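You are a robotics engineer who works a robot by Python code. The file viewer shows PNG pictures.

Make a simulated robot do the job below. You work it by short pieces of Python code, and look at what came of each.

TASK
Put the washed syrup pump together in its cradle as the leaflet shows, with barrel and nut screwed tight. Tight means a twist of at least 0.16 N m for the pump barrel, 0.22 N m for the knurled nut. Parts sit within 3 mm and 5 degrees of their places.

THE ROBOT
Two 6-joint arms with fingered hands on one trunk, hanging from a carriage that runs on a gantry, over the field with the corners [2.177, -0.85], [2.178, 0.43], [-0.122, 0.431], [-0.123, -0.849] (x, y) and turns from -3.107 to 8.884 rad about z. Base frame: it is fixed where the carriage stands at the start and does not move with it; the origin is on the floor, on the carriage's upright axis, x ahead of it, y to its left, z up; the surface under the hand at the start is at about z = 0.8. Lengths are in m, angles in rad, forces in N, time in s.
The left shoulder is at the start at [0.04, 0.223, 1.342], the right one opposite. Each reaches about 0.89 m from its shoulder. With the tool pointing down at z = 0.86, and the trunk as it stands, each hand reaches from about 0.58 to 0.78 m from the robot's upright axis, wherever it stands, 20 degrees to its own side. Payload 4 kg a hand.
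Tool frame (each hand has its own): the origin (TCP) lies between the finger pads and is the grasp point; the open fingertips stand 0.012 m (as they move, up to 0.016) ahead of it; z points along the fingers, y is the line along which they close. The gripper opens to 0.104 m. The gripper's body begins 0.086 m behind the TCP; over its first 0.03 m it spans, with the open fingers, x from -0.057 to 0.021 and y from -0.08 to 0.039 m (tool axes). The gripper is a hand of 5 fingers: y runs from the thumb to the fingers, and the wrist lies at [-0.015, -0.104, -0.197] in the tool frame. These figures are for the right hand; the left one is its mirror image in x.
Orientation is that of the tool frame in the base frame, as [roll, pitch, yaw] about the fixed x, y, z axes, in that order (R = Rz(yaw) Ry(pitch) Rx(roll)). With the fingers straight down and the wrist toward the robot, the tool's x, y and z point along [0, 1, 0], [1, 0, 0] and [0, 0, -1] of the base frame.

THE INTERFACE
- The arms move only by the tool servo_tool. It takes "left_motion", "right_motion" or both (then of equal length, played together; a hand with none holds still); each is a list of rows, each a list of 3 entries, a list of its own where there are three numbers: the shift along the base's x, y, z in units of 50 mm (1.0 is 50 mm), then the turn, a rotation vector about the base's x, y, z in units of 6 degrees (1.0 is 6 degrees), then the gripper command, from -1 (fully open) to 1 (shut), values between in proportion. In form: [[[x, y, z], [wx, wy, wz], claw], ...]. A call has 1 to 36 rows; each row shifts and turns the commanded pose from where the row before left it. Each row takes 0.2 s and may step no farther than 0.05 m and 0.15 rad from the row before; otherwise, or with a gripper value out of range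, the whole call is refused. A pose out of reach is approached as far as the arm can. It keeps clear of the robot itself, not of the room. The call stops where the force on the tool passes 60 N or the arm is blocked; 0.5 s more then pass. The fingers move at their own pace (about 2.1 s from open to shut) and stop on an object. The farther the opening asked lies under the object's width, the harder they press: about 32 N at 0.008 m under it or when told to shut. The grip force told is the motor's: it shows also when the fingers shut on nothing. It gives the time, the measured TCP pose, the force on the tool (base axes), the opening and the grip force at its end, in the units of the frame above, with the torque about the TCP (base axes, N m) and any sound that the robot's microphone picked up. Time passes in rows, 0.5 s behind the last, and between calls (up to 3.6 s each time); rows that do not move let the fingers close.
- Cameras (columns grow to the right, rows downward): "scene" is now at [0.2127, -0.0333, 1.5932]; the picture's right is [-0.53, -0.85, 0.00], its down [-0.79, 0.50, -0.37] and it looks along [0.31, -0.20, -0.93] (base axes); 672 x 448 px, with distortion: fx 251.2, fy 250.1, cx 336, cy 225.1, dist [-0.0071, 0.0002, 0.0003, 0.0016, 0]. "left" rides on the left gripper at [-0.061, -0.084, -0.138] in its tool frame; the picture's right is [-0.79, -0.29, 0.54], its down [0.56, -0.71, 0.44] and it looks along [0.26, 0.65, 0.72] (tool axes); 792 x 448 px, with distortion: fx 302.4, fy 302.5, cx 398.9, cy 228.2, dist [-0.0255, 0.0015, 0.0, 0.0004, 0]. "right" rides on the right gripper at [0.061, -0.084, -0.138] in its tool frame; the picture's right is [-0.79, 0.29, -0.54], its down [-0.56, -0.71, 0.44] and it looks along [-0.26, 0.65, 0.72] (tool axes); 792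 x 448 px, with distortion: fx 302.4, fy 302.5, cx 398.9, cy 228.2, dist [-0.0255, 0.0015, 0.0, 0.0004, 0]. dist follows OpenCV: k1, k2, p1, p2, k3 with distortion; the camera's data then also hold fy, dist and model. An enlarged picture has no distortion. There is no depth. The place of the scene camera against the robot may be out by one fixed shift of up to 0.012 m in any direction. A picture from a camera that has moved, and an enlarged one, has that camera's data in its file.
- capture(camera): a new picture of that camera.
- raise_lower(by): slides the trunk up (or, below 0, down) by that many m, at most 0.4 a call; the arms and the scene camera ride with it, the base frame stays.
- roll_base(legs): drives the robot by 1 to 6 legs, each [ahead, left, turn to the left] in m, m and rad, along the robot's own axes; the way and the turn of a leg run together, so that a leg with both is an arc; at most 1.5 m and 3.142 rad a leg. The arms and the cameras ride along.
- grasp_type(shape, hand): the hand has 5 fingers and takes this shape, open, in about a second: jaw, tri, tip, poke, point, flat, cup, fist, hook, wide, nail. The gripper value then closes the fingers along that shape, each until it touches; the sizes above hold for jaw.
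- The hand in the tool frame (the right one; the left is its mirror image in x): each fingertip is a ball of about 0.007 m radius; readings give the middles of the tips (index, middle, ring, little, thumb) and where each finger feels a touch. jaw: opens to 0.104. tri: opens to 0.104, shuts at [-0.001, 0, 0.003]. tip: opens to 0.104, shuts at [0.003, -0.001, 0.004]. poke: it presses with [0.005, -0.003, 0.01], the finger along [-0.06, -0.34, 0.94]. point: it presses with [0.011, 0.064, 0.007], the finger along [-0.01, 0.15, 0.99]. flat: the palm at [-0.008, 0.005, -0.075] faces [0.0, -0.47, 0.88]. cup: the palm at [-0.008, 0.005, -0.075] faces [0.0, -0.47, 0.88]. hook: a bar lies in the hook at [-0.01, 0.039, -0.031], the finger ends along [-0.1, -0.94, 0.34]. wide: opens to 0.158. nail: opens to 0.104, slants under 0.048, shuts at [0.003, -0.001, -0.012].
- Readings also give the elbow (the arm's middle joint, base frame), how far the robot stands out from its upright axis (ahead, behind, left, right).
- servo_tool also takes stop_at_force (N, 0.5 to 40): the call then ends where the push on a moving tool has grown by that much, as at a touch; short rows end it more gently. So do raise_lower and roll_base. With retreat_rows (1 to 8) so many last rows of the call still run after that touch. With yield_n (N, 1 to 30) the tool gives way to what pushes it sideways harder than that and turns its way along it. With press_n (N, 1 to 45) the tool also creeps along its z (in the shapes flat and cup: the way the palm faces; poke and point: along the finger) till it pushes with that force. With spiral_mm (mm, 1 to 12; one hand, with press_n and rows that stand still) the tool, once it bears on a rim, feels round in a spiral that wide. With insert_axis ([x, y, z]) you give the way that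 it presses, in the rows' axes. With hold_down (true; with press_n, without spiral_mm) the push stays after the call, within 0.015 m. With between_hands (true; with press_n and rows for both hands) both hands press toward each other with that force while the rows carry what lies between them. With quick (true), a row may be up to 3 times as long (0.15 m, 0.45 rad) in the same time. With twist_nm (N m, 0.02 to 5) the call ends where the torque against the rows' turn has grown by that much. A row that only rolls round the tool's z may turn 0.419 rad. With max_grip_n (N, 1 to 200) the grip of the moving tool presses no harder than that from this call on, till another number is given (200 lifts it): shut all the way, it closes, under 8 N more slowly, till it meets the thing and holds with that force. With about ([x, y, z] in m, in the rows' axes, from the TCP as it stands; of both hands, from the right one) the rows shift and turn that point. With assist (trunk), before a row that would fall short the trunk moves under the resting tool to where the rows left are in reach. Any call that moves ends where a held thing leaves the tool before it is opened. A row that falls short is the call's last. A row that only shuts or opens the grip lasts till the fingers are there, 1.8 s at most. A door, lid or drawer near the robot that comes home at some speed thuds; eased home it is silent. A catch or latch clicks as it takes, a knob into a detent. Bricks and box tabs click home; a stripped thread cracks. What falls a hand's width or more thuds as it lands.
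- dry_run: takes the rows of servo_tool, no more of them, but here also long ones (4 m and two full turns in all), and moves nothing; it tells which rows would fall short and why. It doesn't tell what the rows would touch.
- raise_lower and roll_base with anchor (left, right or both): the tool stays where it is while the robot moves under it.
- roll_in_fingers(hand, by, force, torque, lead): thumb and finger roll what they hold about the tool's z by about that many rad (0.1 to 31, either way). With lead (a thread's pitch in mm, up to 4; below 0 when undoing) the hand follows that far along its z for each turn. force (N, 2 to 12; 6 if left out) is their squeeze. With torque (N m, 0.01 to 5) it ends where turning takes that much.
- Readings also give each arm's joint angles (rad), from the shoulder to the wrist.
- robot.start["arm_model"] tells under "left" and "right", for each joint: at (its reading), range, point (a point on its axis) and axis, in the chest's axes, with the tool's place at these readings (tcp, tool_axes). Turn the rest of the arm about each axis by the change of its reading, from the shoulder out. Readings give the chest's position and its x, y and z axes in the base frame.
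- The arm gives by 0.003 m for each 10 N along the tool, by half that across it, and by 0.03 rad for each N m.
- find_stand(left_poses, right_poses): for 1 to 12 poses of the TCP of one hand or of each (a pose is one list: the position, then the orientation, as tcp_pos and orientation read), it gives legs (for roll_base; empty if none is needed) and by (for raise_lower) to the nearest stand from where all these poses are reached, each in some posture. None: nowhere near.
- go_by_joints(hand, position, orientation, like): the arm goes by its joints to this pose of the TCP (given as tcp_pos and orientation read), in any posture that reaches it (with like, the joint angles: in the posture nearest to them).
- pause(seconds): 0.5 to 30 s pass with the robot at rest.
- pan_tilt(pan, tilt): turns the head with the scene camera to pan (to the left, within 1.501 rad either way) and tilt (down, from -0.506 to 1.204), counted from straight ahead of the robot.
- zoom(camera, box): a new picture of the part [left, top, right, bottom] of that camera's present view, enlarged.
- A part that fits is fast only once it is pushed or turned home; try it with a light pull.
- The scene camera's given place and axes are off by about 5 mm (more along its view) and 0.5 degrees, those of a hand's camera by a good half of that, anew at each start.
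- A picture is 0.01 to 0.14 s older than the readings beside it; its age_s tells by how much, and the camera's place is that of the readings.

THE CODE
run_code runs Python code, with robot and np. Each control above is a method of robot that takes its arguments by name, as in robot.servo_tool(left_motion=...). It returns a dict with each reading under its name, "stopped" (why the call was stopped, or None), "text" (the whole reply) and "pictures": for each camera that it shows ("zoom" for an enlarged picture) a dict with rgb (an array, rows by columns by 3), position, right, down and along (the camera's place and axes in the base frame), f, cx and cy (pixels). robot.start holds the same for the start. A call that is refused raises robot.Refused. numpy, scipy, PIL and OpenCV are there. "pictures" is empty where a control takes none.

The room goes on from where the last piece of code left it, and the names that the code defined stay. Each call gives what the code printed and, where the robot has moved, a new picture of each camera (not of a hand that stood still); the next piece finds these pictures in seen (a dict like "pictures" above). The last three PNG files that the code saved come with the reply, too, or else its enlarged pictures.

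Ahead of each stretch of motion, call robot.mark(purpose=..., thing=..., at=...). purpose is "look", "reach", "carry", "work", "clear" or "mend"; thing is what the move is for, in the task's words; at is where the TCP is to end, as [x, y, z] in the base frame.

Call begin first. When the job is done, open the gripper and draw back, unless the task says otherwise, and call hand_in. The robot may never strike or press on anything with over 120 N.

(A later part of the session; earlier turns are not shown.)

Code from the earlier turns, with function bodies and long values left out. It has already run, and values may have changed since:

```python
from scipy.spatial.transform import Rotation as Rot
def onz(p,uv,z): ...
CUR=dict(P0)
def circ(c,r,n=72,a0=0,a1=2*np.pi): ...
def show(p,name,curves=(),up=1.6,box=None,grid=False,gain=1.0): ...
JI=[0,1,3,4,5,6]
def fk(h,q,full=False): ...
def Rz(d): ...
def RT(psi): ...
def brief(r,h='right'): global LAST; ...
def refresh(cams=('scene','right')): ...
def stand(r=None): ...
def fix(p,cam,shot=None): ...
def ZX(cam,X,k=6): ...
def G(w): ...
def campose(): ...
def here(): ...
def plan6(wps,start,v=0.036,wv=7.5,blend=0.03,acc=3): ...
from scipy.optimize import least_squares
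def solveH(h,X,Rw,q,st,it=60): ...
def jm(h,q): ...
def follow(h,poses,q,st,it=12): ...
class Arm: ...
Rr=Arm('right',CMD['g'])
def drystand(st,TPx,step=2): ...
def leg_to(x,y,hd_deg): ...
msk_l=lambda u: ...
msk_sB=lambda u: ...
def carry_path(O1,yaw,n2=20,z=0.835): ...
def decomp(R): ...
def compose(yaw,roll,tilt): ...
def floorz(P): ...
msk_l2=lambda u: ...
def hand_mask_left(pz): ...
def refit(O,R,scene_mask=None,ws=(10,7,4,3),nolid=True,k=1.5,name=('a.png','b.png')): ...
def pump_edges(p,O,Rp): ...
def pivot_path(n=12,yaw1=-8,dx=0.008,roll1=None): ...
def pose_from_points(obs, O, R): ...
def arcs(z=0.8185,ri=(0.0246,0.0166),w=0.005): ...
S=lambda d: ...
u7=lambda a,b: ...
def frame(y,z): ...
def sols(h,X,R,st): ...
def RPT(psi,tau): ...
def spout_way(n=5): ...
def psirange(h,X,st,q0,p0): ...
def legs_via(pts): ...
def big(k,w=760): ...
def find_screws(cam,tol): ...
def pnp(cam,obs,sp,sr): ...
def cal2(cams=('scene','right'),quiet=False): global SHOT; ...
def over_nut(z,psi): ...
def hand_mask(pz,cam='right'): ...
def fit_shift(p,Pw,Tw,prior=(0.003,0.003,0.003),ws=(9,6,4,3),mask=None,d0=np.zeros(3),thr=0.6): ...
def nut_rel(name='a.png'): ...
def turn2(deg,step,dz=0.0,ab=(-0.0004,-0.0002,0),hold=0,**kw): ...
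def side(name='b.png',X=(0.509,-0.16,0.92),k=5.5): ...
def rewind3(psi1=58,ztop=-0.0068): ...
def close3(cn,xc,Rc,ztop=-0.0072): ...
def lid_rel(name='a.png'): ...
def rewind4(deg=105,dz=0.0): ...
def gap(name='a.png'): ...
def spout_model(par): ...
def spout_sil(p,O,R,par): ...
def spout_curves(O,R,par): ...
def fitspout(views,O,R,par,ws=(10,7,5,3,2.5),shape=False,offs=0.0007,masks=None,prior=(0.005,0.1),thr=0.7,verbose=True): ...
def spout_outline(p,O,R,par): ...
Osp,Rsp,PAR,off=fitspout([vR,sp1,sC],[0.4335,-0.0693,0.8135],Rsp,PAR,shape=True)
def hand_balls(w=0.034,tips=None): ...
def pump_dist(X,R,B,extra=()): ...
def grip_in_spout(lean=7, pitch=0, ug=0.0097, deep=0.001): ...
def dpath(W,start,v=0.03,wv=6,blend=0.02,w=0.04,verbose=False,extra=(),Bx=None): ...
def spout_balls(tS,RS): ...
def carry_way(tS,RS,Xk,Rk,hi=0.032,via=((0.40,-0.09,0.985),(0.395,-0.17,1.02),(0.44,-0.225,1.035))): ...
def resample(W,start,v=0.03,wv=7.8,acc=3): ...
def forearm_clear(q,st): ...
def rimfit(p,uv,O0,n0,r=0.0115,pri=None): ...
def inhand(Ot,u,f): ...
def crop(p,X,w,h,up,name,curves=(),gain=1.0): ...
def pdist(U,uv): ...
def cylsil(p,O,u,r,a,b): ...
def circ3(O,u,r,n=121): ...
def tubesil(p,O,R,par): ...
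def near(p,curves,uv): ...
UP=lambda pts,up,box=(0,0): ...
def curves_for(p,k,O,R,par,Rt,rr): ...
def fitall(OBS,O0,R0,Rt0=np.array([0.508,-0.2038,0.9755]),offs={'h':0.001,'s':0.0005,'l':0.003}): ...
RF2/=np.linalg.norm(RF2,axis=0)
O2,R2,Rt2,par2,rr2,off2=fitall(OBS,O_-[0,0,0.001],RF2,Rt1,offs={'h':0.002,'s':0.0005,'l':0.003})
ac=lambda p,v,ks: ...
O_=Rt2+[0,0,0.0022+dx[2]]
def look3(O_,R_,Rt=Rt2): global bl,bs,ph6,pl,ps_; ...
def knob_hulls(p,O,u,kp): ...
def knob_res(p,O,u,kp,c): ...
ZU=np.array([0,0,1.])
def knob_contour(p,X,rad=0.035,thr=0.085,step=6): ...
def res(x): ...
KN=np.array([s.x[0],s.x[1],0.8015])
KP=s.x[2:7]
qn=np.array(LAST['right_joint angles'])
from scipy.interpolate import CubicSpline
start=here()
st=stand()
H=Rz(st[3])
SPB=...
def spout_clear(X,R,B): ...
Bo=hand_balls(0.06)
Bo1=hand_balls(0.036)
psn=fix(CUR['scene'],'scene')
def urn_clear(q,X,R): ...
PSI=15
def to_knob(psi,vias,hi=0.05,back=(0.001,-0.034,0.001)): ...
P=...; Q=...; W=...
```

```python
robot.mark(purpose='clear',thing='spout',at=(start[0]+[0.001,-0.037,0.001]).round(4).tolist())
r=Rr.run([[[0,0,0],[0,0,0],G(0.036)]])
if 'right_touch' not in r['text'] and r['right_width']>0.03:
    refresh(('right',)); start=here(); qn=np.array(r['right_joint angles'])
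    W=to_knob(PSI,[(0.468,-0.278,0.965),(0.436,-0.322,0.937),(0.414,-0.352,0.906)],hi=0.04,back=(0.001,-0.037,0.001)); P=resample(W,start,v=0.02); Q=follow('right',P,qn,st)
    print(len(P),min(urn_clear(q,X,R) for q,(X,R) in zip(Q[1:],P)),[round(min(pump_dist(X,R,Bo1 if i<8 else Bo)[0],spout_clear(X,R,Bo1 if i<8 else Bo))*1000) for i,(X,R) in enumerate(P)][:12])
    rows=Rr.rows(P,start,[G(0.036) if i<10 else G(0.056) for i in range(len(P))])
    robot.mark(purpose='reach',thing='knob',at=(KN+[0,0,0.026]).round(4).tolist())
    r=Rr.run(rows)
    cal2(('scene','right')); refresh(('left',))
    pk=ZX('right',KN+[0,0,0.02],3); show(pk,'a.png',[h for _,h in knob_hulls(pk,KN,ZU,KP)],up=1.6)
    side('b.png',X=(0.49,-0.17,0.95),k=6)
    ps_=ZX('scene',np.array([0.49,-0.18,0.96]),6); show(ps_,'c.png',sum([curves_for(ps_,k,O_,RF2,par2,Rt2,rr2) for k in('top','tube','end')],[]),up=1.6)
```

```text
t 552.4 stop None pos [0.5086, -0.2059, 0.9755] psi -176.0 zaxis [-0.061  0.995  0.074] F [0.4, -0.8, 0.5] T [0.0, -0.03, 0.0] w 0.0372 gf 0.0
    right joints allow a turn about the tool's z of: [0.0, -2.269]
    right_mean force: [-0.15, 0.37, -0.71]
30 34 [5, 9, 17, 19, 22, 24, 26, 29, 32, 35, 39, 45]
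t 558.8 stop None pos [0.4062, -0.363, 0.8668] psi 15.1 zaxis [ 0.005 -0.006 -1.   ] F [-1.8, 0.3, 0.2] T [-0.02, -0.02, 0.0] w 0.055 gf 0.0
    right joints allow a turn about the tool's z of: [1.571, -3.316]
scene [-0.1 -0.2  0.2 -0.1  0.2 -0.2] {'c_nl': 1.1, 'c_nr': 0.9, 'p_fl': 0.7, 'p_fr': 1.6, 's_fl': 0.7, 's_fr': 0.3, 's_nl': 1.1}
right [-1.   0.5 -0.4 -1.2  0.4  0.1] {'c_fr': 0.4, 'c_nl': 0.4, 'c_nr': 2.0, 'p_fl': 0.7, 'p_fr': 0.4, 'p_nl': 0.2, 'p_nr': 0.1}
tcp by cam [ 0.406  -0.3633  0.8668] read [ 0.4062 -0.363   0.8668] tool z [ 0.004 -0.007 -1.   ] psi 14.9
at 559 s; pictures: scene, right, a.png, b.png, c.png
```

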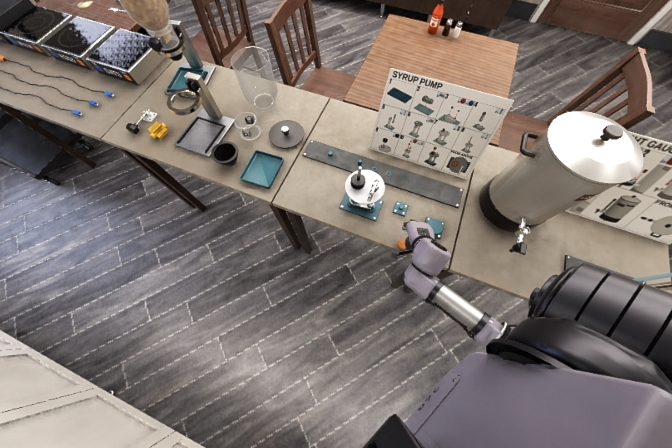

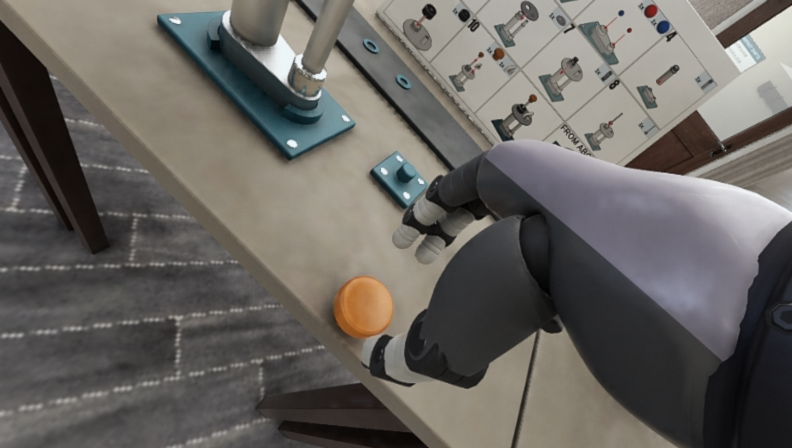

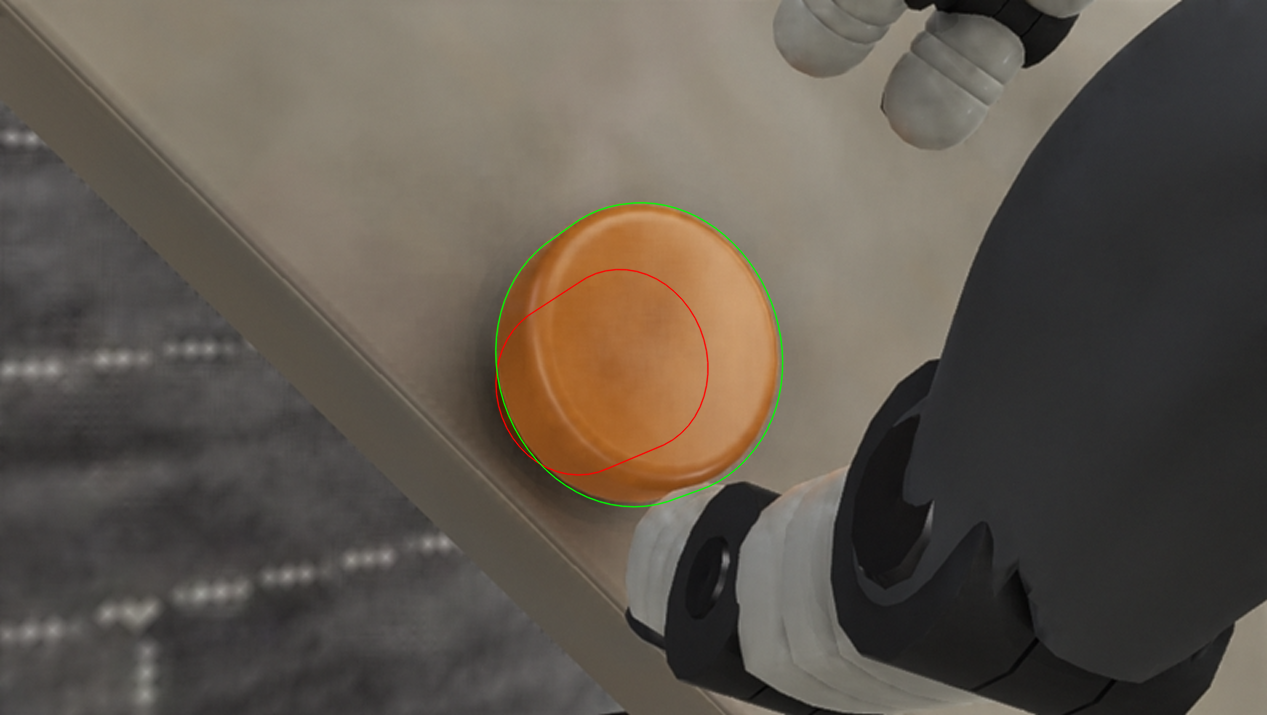

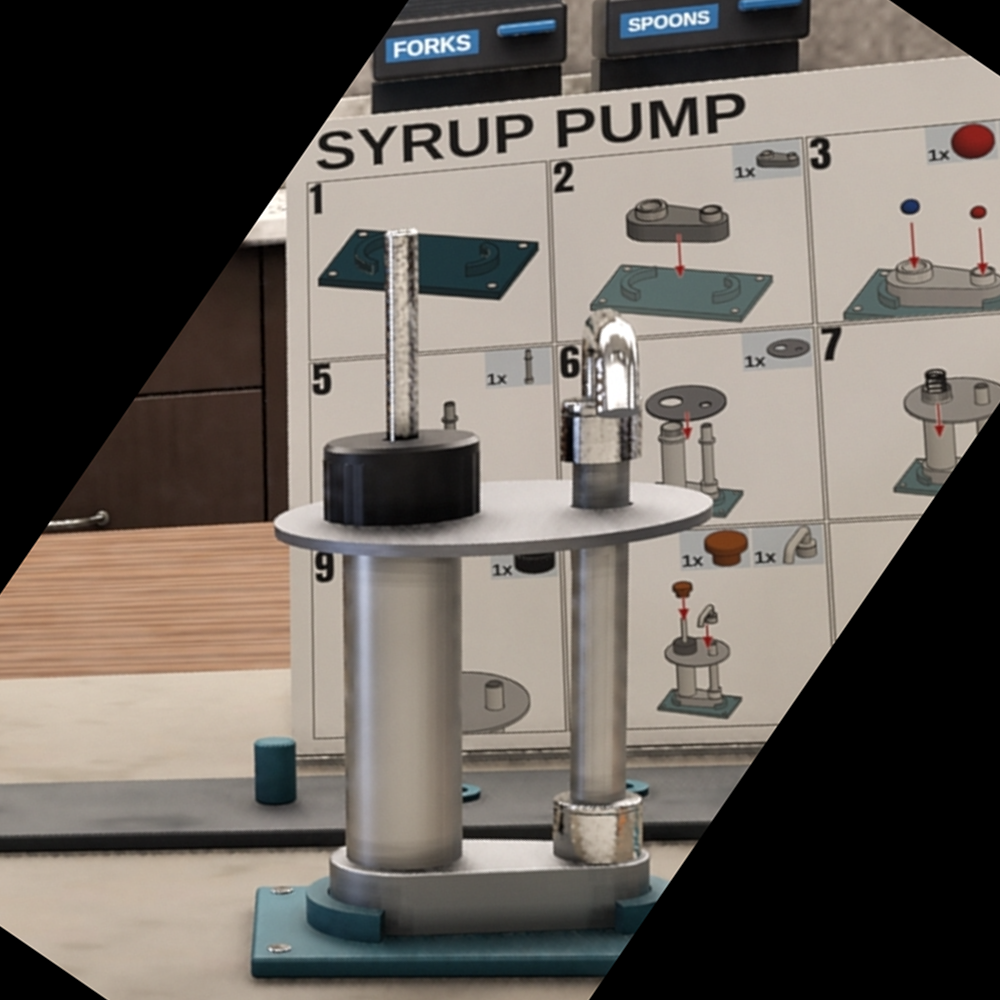

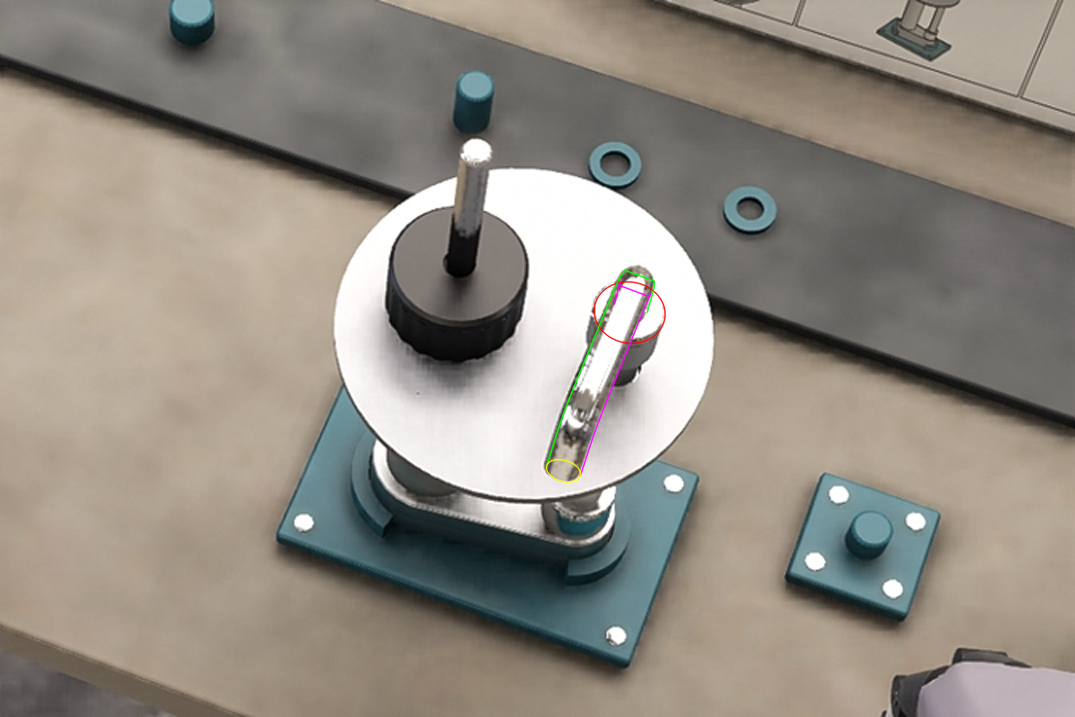

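```python
RODT=np.array([0.5087,-0.1439,1.0385])
prs=ZX('scene',RODT-[0,0,0.02],6); prl=ZX('left',RODT-[0,0,0.02],6)
rodc=lambda p,X,off=0:[circ3(X+off,ZU,0.005)]+cylsil(p,X+off,ZU,0.005,-0.066,0)+[circ3(X+off-[0,0,0.0665],ZU,0.0237)]
brs=crop(prs,RODT-[0,0,0.03],160,160,6,'a.png',rodc(prs,RODT)); brl=crop(prl,RODT-[0,0,0.03],200,200,5,'b.png',rodc(prl,RODT,off2['l'])); print(brs,brl)
ck=knob_contour(pk,KN+[0,0,0.02],rad=0.03,step=12)
s=least_squares(lambda x:knob_res(pk,KN+[x[0],x[1],0],ZU,KP,ck),[0,0],x_scale=1e-3,loss='cauchy',f_scale=0.7); print('knob by hand cam',s.x,np.median(abs(s.fun)))
KH=KN+[*s.x,0]
Rg=RT(PSI); Xg=KH+[0,0,0.022+0.0017]+Rg@[0.001,0,0]
robot.mark(purpose='reach',thing='knob',at=Xg.round(4).tolist())
r=Rr.fly([(Xg+[0,0,0.015],Rg),(Xg,Rg)],v=0.014,blend=0.008,acc=1)
cal2(('right',)); Xh,Rh=campose()
pk=ZX('right',KN+[0,0,0.02],3); ck=knob_contour(pk,KN+[0,0,0.02],rad=0.03,step=12)
s=least_squares(lambda x:knob_res(pk,KH+[x[0],x[1],0],ZU,KP,ck),[0,0],x_scale=1e-3,loss='cauchy',f_scale=0.7); print(s.x,np.median(abs(s.fun)),'head mid in tool',(KH+[*s.x,0.022]-Xh)@Rh)
show(pk,'c.png',[h for _,h in knob_hulls(pk,KH+[*s.x,0],ZU,KP)],up=1.6)
```

```text
(254, 155, 414, 315) (276, 132, 476, 332)
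knob by hand cam [-0.0002  0.    ] 0.8532922704290673
t 559.9 stop None pos [0.4084, -0.3617, 0.8264] psi 15.0 zaxis [ 0.001  0.001 -1.   ] F [-0.4, -0.6, 0.1] T [-0.03, -0.02, -0.02] w 0.055 gf 0.0
    right joints allow a turn about the tool's z of: [1.745, -3.316]
right [ 0.2 -0.5  0.5 -0.  -0.2  0.6] {'c_nr': 0.3, 'p_fl': 0.6, 'p_fr': 0.3, 'p_nl': 0.3, 'p_nr': 0.6}
tcp by cam [ 0.4079 -0.3626  0.8267] read [ 0.4084 -0.3617  0.8264] tool z [ 0.002  0.    -1.   ] psi 14.9
[-0.0008 -0.    ] 1.1693952580571363 head mid in tool [ 0.0001 -0.0011  0.0032]
at 560 s; pictures: scene, right, a.png, b.png, c.png
```

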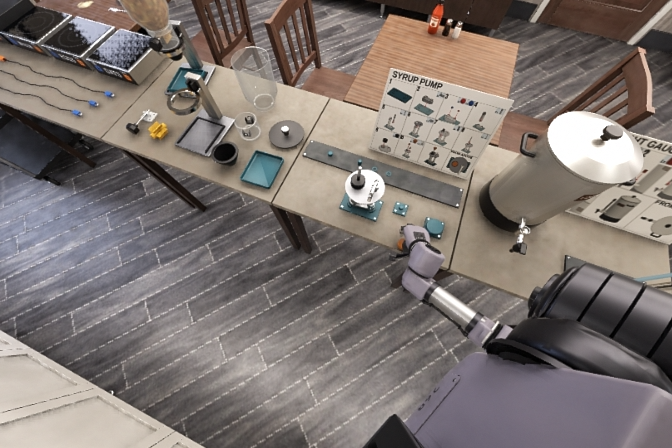

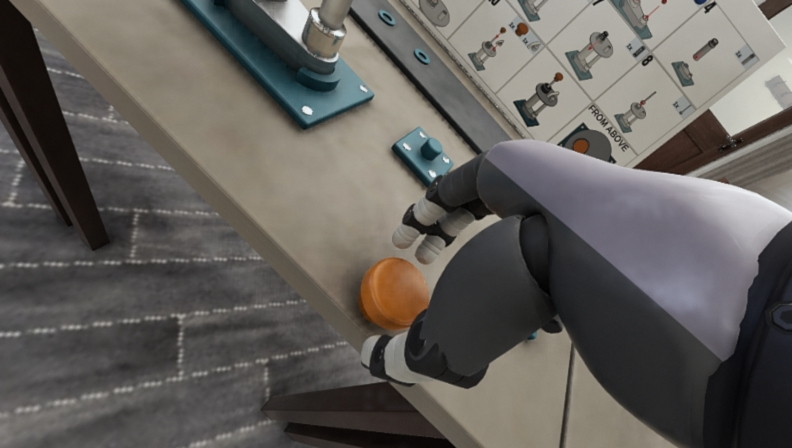

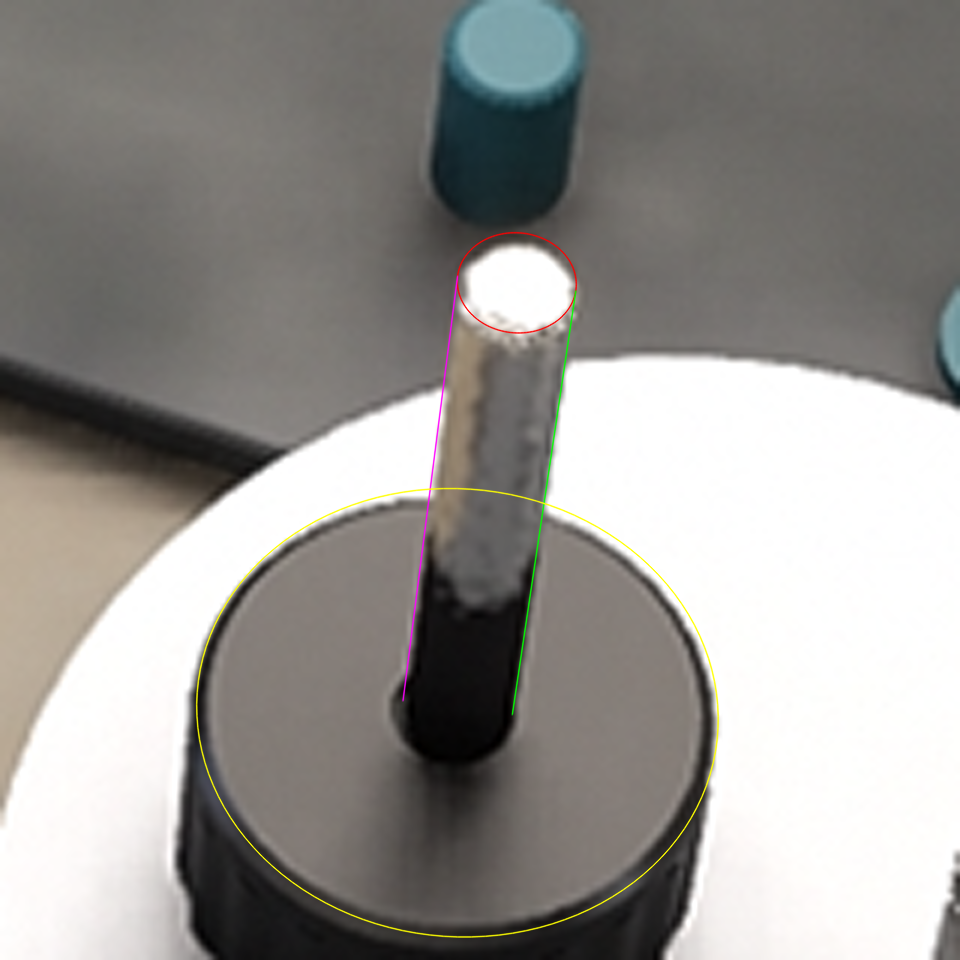

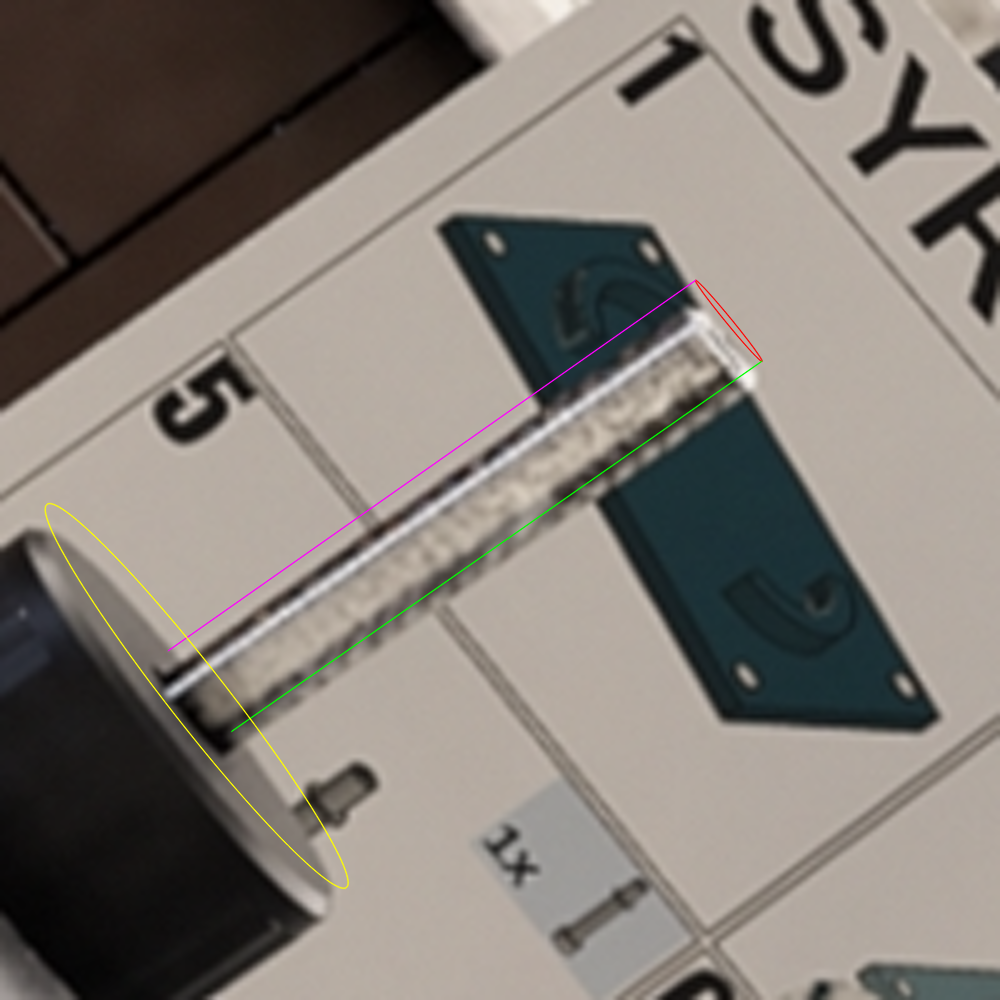

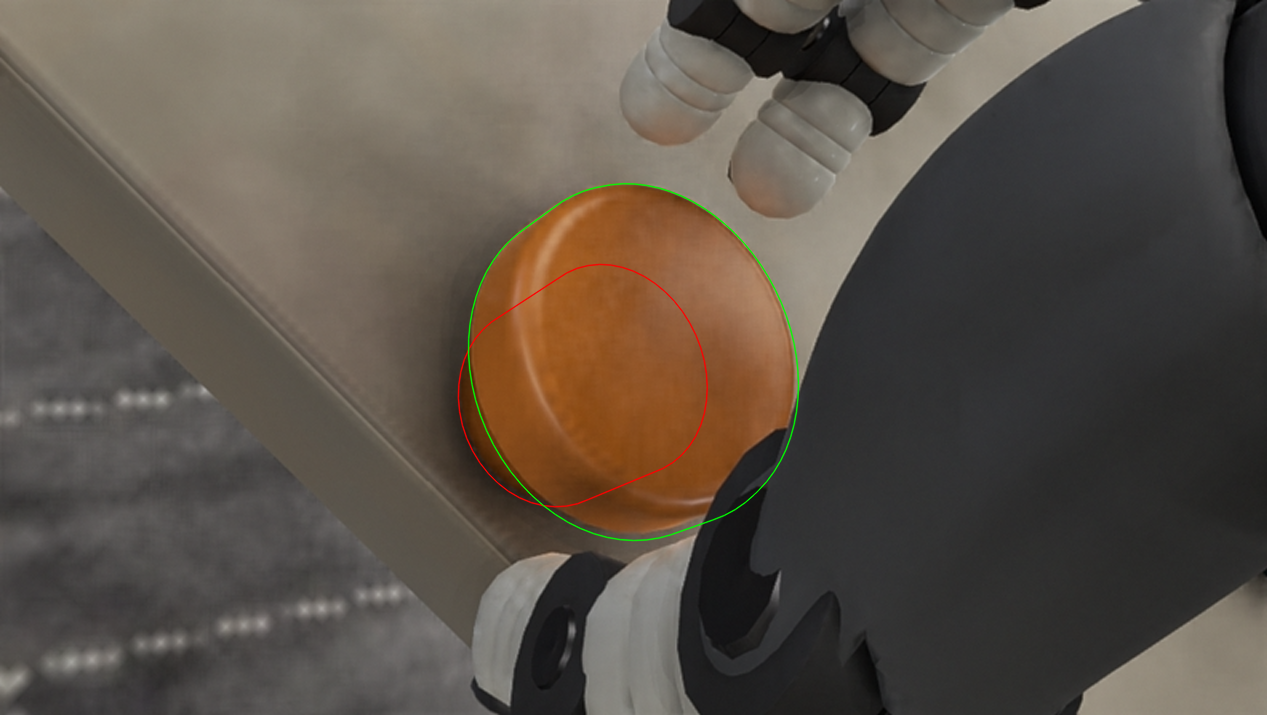

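```python
g=G(0.024)
d=Rh@[0.0005,-0.0005,0.001]
r=Rr.run([[S(d),[0,0,0],g],[[0,0,0],[0,0,0],g],[[0,0,0],[0,0,0],g]],max_grip_n=12)
print(r['right_fingertips'])
cal2(('right',)); Xh,Rh=campose()
pk=ZX('right',KN+[0,0,0.02],4); ck=knob_contour(pk,KN+[0,0,0.02],rad=0.03,step=12)
s=least_squares(lambda x:knob_res(pk,KH+[x[0],x[1],0],ZU,KP,ck),[0,0],x_scale=1e-3,loss='cauchy',f_scale=0.7); print(s.x,np.median(abs(s.fun)),'head mid in tool',(KH+[*s.x,0.022]-Xh)@Rh)
KT=(KH+[*s.x,0]-Xh)@Rh
show(pk,'a.png',[h for _,h in knob_hulls(pk,KH+[*s.x,0],ZU,KP)],up=1.6)
side('b.png',X=KN+[0,0,0.03],k=6)
```

```text
t 560.9 stop None pos [0.4065, -0.3618, 0.8265] psi 15.0 zaxis [-0.001  0.001 -1.   ] F [0.3, -0.2, -0.2] T [-0.01, 0.0, 0.01] w 0.0346 gf 11.8
    right joints allow a turn about the tool's z of: [1.745, -3.316]
    right_mean force: [0.06, -0.12, 0.11]
    right_touch: [[0.0056, 0.0194, 0.0042], [-0.0092, 0.0194, 0.0046], -, -, [0.0002, -0.0182, 0.0027]]
[[0.0081, 0.0238, 0.0044], [-0.0099, 0.0242, 0.0022], [-0.026, -0.0064, -0.058], [-0.0422, -0.0105, -0.0638], [0.0001, -0.0232, 0.0037]]
right [-0.3 -0.4 -1.   0.5 -0.   0.3] {'c_nr': 0.7, 'p_fl': 0.5, 'p_fr': 0.1, 'p_nl': 0.6, 'p_nr': 0.6}
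tcp by cam [ 0.4068 -0.3619  0.826 ] read [ 0.4065 -0.3618  0.8265] tool z [ 0.001  0.002 -1.   ] psi 15.0
[-0.0002 -0.0003] 1.2208157047620176 head mid in tool [-0.0013  0.0003  0.0025]
at 561 s; pictures: scene, right, a.png, b.png
```

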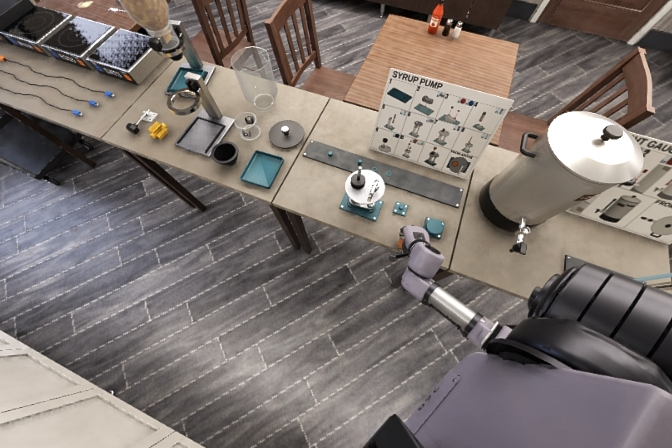

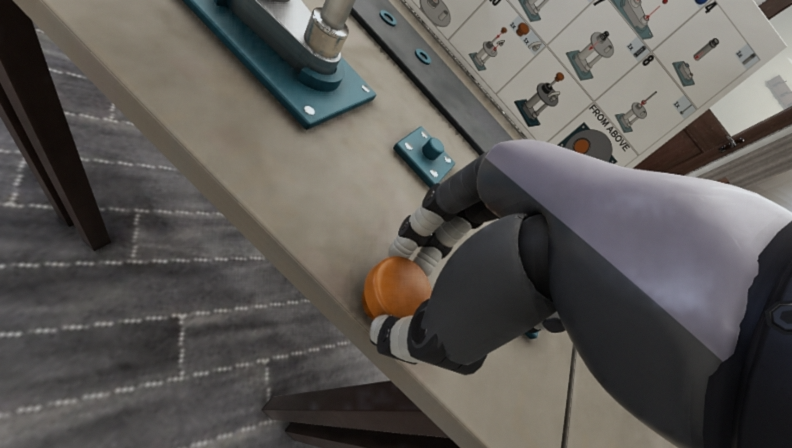

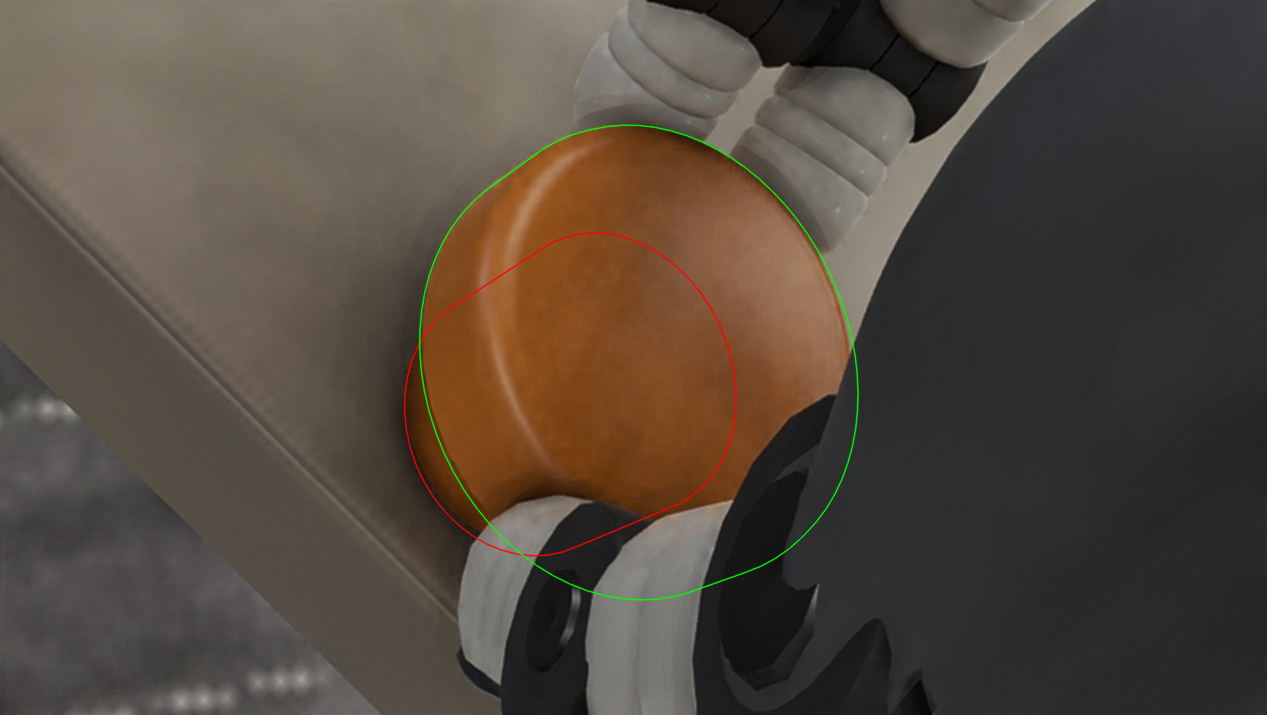

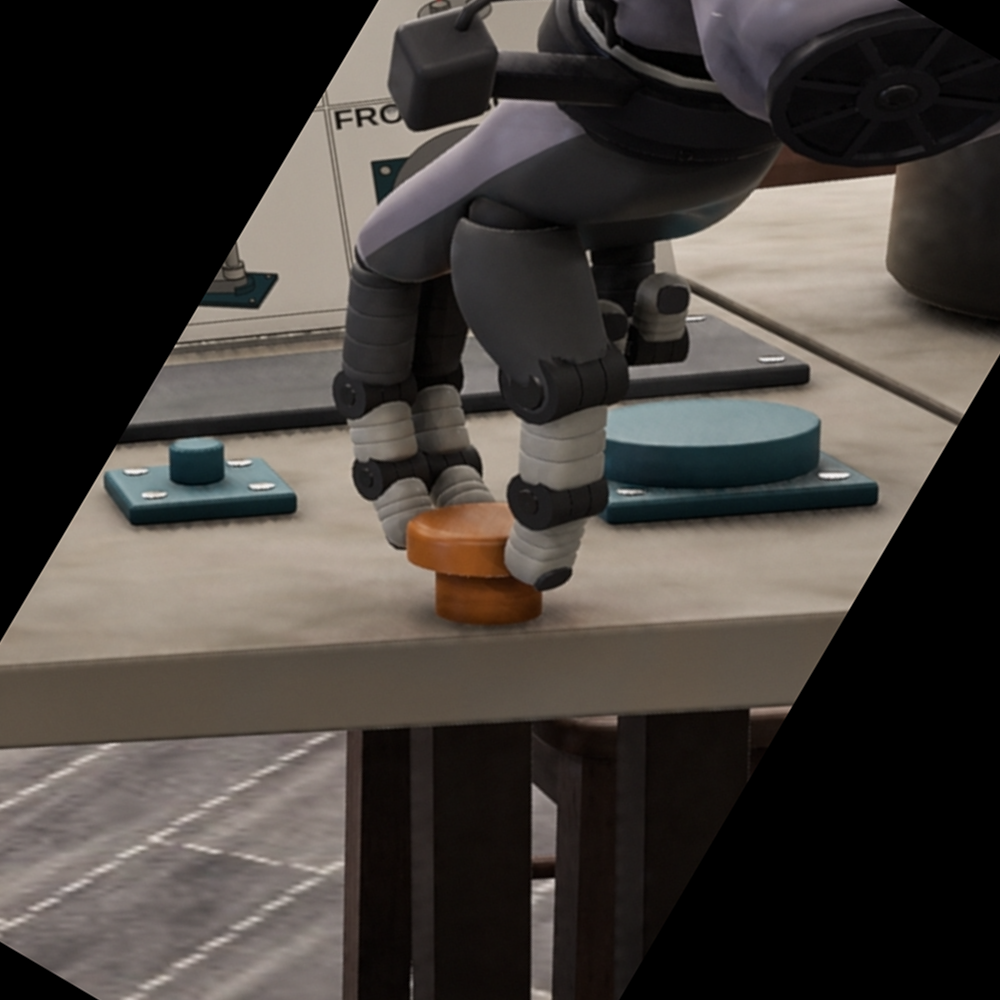

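```python
PS2=100; Rg=RT(PS2); RODT=np.array([0.5085,-0.1440,1.0378])
Xg=RODT+[0,0,0.008]-Rg@KT; print(KT,Xg)
start=here(); qn=np.array(LAST['right_joint angles'])
wps=[(start[0]+[0.002,0.004,0.05],RT(PSI+4)),(np.array([0.445,-0.30,1.055]),RT(58)),(np.array([0.495,-0.18,1.088]),RT(92)),(Xg,Rg)]
P,fr=plan6(wps,start,0.034,7.5,[0.03,0.07,0.025],3); Q=follow('right',P,qn,st)
Bk=np.array([[*(KT+[0,0,-0.008]),0.015],[*(KT+[0,0,-0.02]),0.021]]); Bg=hand_balls(0.035)
print(len(P),len(Q),'knob',[round(min(pump_dist(X,R,Bk)[0],spout_clear(X,R,Bk))*1000) for X,R in P],'hand',[round(min(pump_dist(X,R,Bg)[0],spout_clear(X,R,Bg))*1000) for X,R in P],min(urn_clear(q,X,R) for q,(X,R) in zip(Q[1:],P)))
print('pushed down',[round(spout_clear(Xg-[0,0,d],Rg,Bg)*1000) for d in(0.02,0.04,0.06,0.07)])
if Rr.run(Rr.rows(P,start),dry=True):
    robot.mark(purpose='carry',thing='knob',at=Xg.round(4).tolist())
    r=Rr.run(Rr.rows(P,start))
    cal2(('scene','right')); refresh(('left',)); Xh,Rh=campose(); KO=Xh+Rh@KT; print(KO)
    pk=ZX('right',KO,3.5); pks=ZX('scene',KO,6); pkl=ZX('left',KO,6)
    OL=np.array([0,0.0004,-0.0013])
    show(pk,'a.png',[h for _,h in knob_hulls(pk,KO,ZU,KP)]+rodc(pk,RODT),up=1.6)
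    bks=crop(pks,KO,190,190,5,'b.png',[h for _,h in knob_hulls(pks,KO,ZU,KP)]+rodc(pks,RODT)); bkl=crop(pkl,KO,190,190,5,'c.png',[h for _,h in knob_hulls(pkl,KO+OL,ZU,KP)]+rodc(pkl,RODT,OL)); print(bks,bkl)
```

```text
[-0.0014  0.0003  0.0245] [ 0.5072 -0.1445  1.0703]
16 8 knob [151, 149, 138, 117, 101, 91, 87, 74, 63, 52, 41, 38, 35, 16, 4, 0] hand [115, 110, 101, 87, 78, 74, 66, 59, 55, 51, 51, 49, 37, 30, 27, 27] 186
pushed down [43, 30, 21, 17]
16 rows right hand would fall short: row 8, 9, 10 (row 8: the arm can't take that pose from this posture; short by 0.015 m and 0.052 rad; another posture of the arm reaches the last pose; with assist the robot looks for a place from which the rows are in reach)
at 561 s; pictures: scene
```

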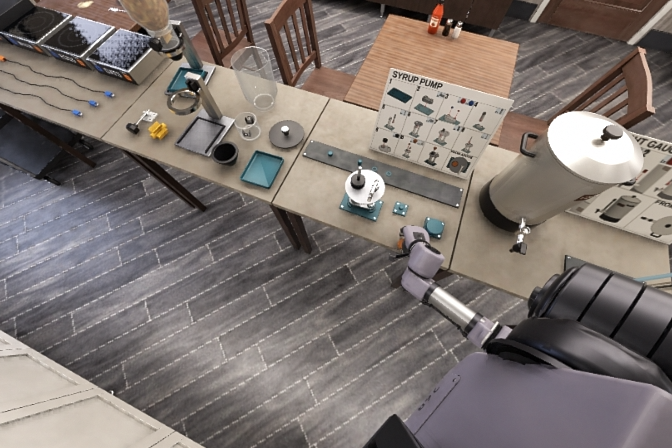

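```python
cands={'a':[(start[0]+[0.008,0.004,0.04],RT(PSI+5)),(np.array([0.52,-0.305,1.03]),RT(65)),(np.array([0.522,-0.19,1.09]),RT(95)),(Xg,Rg)],
'b':[(start[0]+[0.008,0.004,0.04],RT(PSI+5)),(np.array([0.54,-0.30,1.02]),RT(65)),(np.array([0.53,-0.18,1.09]),RT(95)),(Xg,Rg)],
'c':[(start[0]+[0.008,0.004,0.04],RT(PSI+5)),(np.array([0.50,-0.295,1.025]),RT(70)),(np.array([0.512,-0.185,1.092]),RT(97)),(Xg,Rg)]}
PP={}
for k,wps in cands.items():
    P,fr=plan6(wps,start,0.032,7.5,[0.025,0.06,0.025],3); Q=follow('right',P,qn,st); PP[k]=P
    print(k,len(P),len(Q),round(min(jm('right',q) for q in Q),2),'knob',[round(min(pump_dist(X,R,Bk)[0],spout_clear(X,R,Bk))*1000) for X,R in P],'hand',[round(min(pump_dist(X,R,Bg)[0],spout_clear(X,R,Bg))*1000) for X,R in P],min(urn_clear(q,X,R) for q,(X,R) in zip(Q[1:],P)))
    print(Rr.ok(Rr.rows(P,start))[1].split('\n')[0], [ (X*1000).round().tolist() for X,R in P[-4:]])
```

```text
a 16 8 0.29 knob [150, 147, 134, 111, 92, 77, 71, 70, 66, 53, 41, 40, 35, 15, 3, 0] hand [114, 108, 96, 78, 66, 58, 59, 59, 52, 46, 45, 47, 37, 29, 27, 27] 124
right hand would fall short: row 8, 9, 10 (row 8: the arm can't take that pose from this posture; short by 0.029 m and 0.105 rad; another posture of the arm reaches the last pose; with assist the robot looks for a place from which the rows are in reach) [[520.0, -187.0, 1085.0], [514.0, -165.0, 1079.0], [509.0, -151.0, 1073.0], [507.0, -144.0, 1070.0]]
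b 16 8 0.39 knob [150, 146, 133, 109, 89, 73, 64, 63, 63, 51, 40, 40, 34, 15, 4, 0] hand [114, 108, 95, 76, 62, 53, 53, 57, 51, 45, 44, 43, 36, 30, 27, 27] 133
right hand would fall short: row 8, 9, 10 (row 8: the arm can't take that pose from this posture; short by 0.019 m and 0.07 rad; another posture of the arm reaches the last pose; with assist the robot looks for a place from which the rows are in reach) [[528.0, -184.0, 1084.0], [519.0, -163.0, 1080.0], [511.0, -151.0, 1074.0], [507.0, -144.0, 1070.0]]
c 16 8 0.35 knob [150, 147, 134, 111, 92, 76, 66, 63, 60, 45, 33, 34, 35, 16, 4, 0] hand [114, 108, 95, 77, 64, 54, 52, 51, 41, 36, 37, 45, 38, 32, 27, 27] 157
right hand would fall short: row 8, 9, 10, 11 (row 8: the arm can't take that pose from this posture; short by 0.01 m and 0.035 rad; another posture of the arm reaches the last pose; with assist the robot looks for a place from which the rows are in reach) [[511.0, -188.0, 1086.0], [510.0, -165.0, 1081.0], [508.0, -151.0, 1074.0], [507.0, -144.0, 1070.0]]
at 561 s; pictures: scene
```

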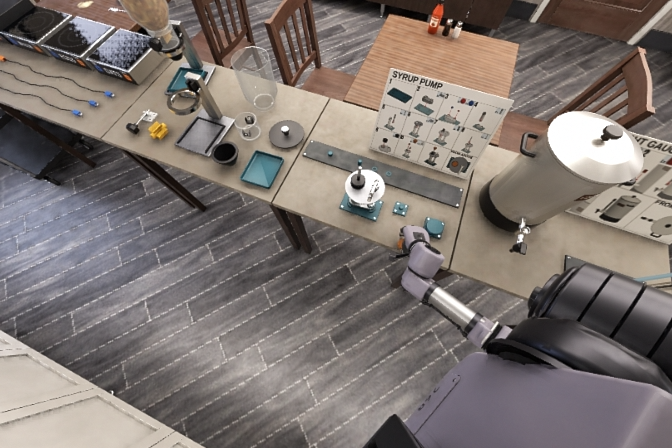

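```python
print(qn); print(Q.round(2))
def sv(q):
    J=[]; x0,R0_=fk('right',q)[:2]
    for j in JI:
        q2=q.copy(); q2[j]+=1e-4; x,R=fk('right',q2)[:2]; J.append(np.r_[(x-x0)/1e-4,0.3*Rot.from_matrix(R@R0_.T).as_rotvec()/1e-4])
    return np.linalg.det(np.array(J))*1e3
print([round(sv(q),2) for q in Q])
for psi in (15,40,70,100):
    q3,e=solveH('right',Xg,RT(psi),np.array([0.2,0.6,0,1.9,0.8,-1.4,0.0]),st,80)
    print(psi,q3.round(2),e,[round(sv(qn*(1-s)+q3*s),2) for s in np.linspace(0,1,9)],[(H@fk('right',qn*(1-s)+q3*s)[0]+st[:3]).round(3).tolist() for s in(0.25,0.5,0.75)])
```

```text
[-0.572  0.161  0.     1.785 -0.508 -0.878  1.229]
[[-0.57  0.16  0.    1.78 -0.51 -0.88  1.23]
 [-0.58  0.17  0.    1.82 -0.48 -0.89  1.2 ]
 [-0.6   0.2   0.    1.89 -0.43 -0.92  1.14]
 [-0.62  0.28  0.    1.98 -0.34 -0.95  1.05]
 [-0.63  0.39  0.    2.05 -0.21 -0.95  0.96]
 [-0.65  0.53  0.    2.11 -0.08 -0.94  0.91]
 [-0.68  0.71  0.    2.15  0.04 -0.9   0.91]
 [-0.75  0.95  0.    2.17  0.12 -0.79  1.  ]]
[np.float64(-0.59), np.float64(-0.57), np.float64(-0.53), np.float64(-0.47), np.float64(-0.4), np.float64(-0.32), np.float64(-0.24), np.float64(-0.14)]
15 [ 0.24  0.13  0.    1.9  -0.34 -1.68  0.73] 9.682687351094063e-07 [np.float64(-0.59), np.float64(-0.64), np.float64(-0.68), np.float64(-0.71), np.float64(-0.74), np.float64(-0.75), np.float64(-0.76), np.float64(-0.75), np.float64(-0.74)] [[0.449, -0.294, 0.871], [0.48, -0.234, 0.928], [0.499, -0.184, 0.996]]
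40 [ 0.16  0.3   0.    2.01  0.03 -1.57  0.47] 1.587900024875503e-07 [np.float64(-0.59), np.float64(-0.62), np.float64(-0.64), np.float64(-0.65), np.float64(-0.66), np.float64(-0.65), np.float64(-0.64), np.float64(-0.62), np.float64(-0.59)] [[0.45, -0.295, 0.872], [0.479, -0.235, 0.929], [0.498, -0.184, 0.995]]
70 [ 0.1   0.57  0.    2.03  0.55 -1.41  0.15] 2.2686848570221448e-07 [np.float64(-0.59), np.float64(-0.6), np.float64(-0.61), np.float64(-0.61), np.float64(-0.6), np.float64(-0.58), np.float64(-0.56), np.float64(-0.53), np.float64(-0.49)] [[0.454, -0.297, 0.868], [0.485, -0.235, 0.923], [0.502, -0.182, 0.992]]
100 [ 0.16  0.72  0.    1.92  1.03 -1.38 -0.36] 9.127835463175638e-05 [np.float64(-0.59), np.float64(-0.61), np.float64(-0.63), np.float64(-0.64), np.float64(-0.63), np.float64(-0.62), np.float64(-0.6), np.float64(-0.57), np.float64(-0.54)] [[0.455, -0.299, 0.855], [0.487, -0.236, 0.906], [0.504, -0.181, 0.98]]
at 561 s; pictures: none, as the robot has not moved
```

```python
import itertools
best=[]
for PS2 in (75,90):
  Rg=RT(PS2); Xg=RODT+[0,0,0.008]-Rg@KT
  for v1,p1 in itertools.product([(0.44,-0.275,1.03),(0.47,-0.28,1.03),(0.50,-0.28,1.03),(0.41,-0.255,1.03),(0.42,-0.28,1.05)],(15,30)):
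    wps=[(start[0]+[0.004,0.008,0.04],RT(PSI)),(np.array(v1),RT(p1)),(np.array([(v1[0]+2*0.508)/3,-0.185,1.092]),RT((p1+2*PS2)/3-5)),(Xg,Rg)]
    P,fr=plan6(wps,start,0.032,7.5,[0.025,0.05,0.025],3); Q=follow('right',P,qn,st)
    if len(Q)<len(P)+1: print(PS2,v1,p1,'fails'); continue
    ck_=min(min(pump_dist(X,R,Bk)[0],spout_clear(X,R,Bk)) for X,R in P[:-4]); ch=min(min(pump_dist(X,R,Bg)[0],spout_clear(X,R,Bg)) for X,R in P)
    print(PS2,v1,p1,len(P),'det',round(min(abs(sv(q)) for q in Q),2),'dq',abs(np.diff(Q,axis=0)).max().round(2),'clear',round(ck_*1000),round(ch*1000)); PP[(PS2,v1,p1)]=P
```

```text
75 (0.44, -0.275, 1.03) 15 18 det 0.32 dq 0.13 clear 28 27
75 (0.44, -0.275, 1.03) 30 17 det 0.27 dq 0.13 clear 28 27
75 (0.47, -0.28, 1.03) 15 18 det 0.31 dq 0.13 clear 26 27
75 (0.47, -0.28, 1.03) 30 17 det 0.24 dq 0.14 clear 29 27
75 (0.5, -0.28, 1.03) 15 18 det 0.31 dq 0.14 clear 26 27
75 (0.5, -0.28, 1.03) 30 17 det 0.23 dq 0.16 clear 29 27
75 (0.41, -0.255, 1.03) 15 18 det 0.33 dq 0.16 clear 25 26
75 (0.41, -0.255, 1.03) 30 17 det 0.3 dq 0.16 clear 25 25
75 (0.42, -0.28, 1.05) 15 18 det 0.3 dq 0.14 clear 30 27
75 (0.42, -0.28, 1.05) 30 17 det 0.24 dq 0.13 clear 37 27
90 (0.44, -0.275, 1.03) 15 20 det 0.28 dq 0.15 clear 22 27
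90 (0.44, -0.275, 1.03) 30 18 det 0.24 dq 0.17 clear 28 27
90 (0.47, -0.28, 1.03) 15 20 det 0.28 dq 0.16 clear 21 27
90 (0.47, -0.28, 1.03) 30 18 det 0.22 dq 0.17 clear 26 27
90 (0.5, -0.28, 1.03) 15 20 det 0.28 dq 0.16 clear 20 27
90 (0.5, -0.28, 1.03) 30 18 det 0.21 dq 0.18 clear 26 27
90 (0.41, -0.255, 1.03) 15 20 det 0.29 dq 0.16 clear 24 26
90 (0.41, -0.255, 1.03) 30 18 det 0.27 dq 0.17 clear 25 25
90 (0.42, -0.28, 1.05) 15 20 det 0.27 dq 0.16 clear 24 26
90 (0.42, -0.28, 1.05) 30 18 det 0.22 dq 0.17 clear 30 27
at 561 s; pictures: none, as the robot has not moved
```

```python
PS2=90; Rg=RT(PS2); Xg=RODT+[0,0,0.008]-Rg@KT
wps=[(start[0]+[0.004,0.008,0.04],RT(PSI)),(np.array([0.432,-0.272,1.04]),RT(27)),(np.array([0.484,-0.183,1.095]),RT(66)),(Xg,Rg)]
P,fr=plan6(wps,start,0.032,7.5,[0.025,0.05,0.025],3); Q=follow('right',P,qn,st)
print(len(P),len(Q),round(min(abs(sv(q)) for q in Q),2),[round(min(pump_dist(X,R,Bk)[0],spout_clear(X,R,Bk))*1000) for X,R in P])
def lookk(KO,RT_=None,ov=True):
    global pk,pks,pkl,bks,bkl
    RT_=RODT if RT_ is None else RT_
    pk=ZX('right',KO,3.5); pks=ZX('scene',KO,6); pkl=ZX('left',KO,6)
    show(pk,'a.png',([h for _,h in knob_hulls(pk,KO,ZU,KP)]+rodc(pk,RT_)) if ov else [],up=1.6)
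    bks=crop(pks,KO,190,190,5,'b.png',([h for _,h in knob_hulls(pks,KO,ZU,KP)]+rodc(pks,RT_)) if ov else []); bkl=crop(pkl,KO,190,190,5,'c.png',([h for _,h in knob_hulls(pkl,KO+OL,ZU,KP)]+rodc(pkl,RT_,OL)) if ov else []); print(bks,bkl)
OL=np.array([0,0.0004,-0.0013])
if Rr.run(Rr.rows(P,start),dry=True):
    robot.mark(purpose='carry',thing='knob',at=Xg.round(4).tolist())
    r=Rr.run(Rr.rows(P,start))
    cal2(('scene','right')); refresh(('left',)); Xh,Rh=campose(); KO=Xh+Rh@KT; print(KO)
    lookk(KO)
```

```text
19 20 0.24 [150, 146, 135, 112, 93, 79, 70, 57, 46, 37, 32, 34, 42, 42, 29, 15, 6, 2, 0]
19 rows every row is in reach
t 565.2 stop None pos [0.5064, -0.144, 1.0691] psi 90.1 zaxis [-0.003 -0.002 -1.   ] F [1.0, 0.0, -0.6] T [0.03, 0.0, 0.02] w 0.032 gf 11.8
    right joints allow a turn about the tool's z of: [2.094, -1.047]
    right_touch: [[0.0057, 0.0192, 0.0049], [-0.0093, 0.0185, 0.0035], -, -, [-0.0006, -0.0179, 0.0029]]
scene [-0.2 -0.1 -0.  -0.   0.1 -0.3] {'c_fr': 0.6, 'c_nl': 0.6, 'c_nr': 1.1, 'p_fl': 1.4, 'p_fr': 0.9, 'p_nl': 1.0, 'p_nr': 1.7, 's_fl': 0.9, 's_nl': 1.2}
right [-0.5  0.6 -0.7 -2.  -1.8 -0.1] {'c_nr': 0.2}
tcp by cam [ 0.5072 -0.1436  1.0696] read [ 0.5064 -0.144   1.0691] tool z [-0.001 -0.002 -1.   ] psi 90.1
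[ 0.5086 -0.1434  1.0451]
(241, 129, 431, 319) (297, 126, 487, 316)
at 565 s; pictures: scene, right, a.png, b.png, c.png
```

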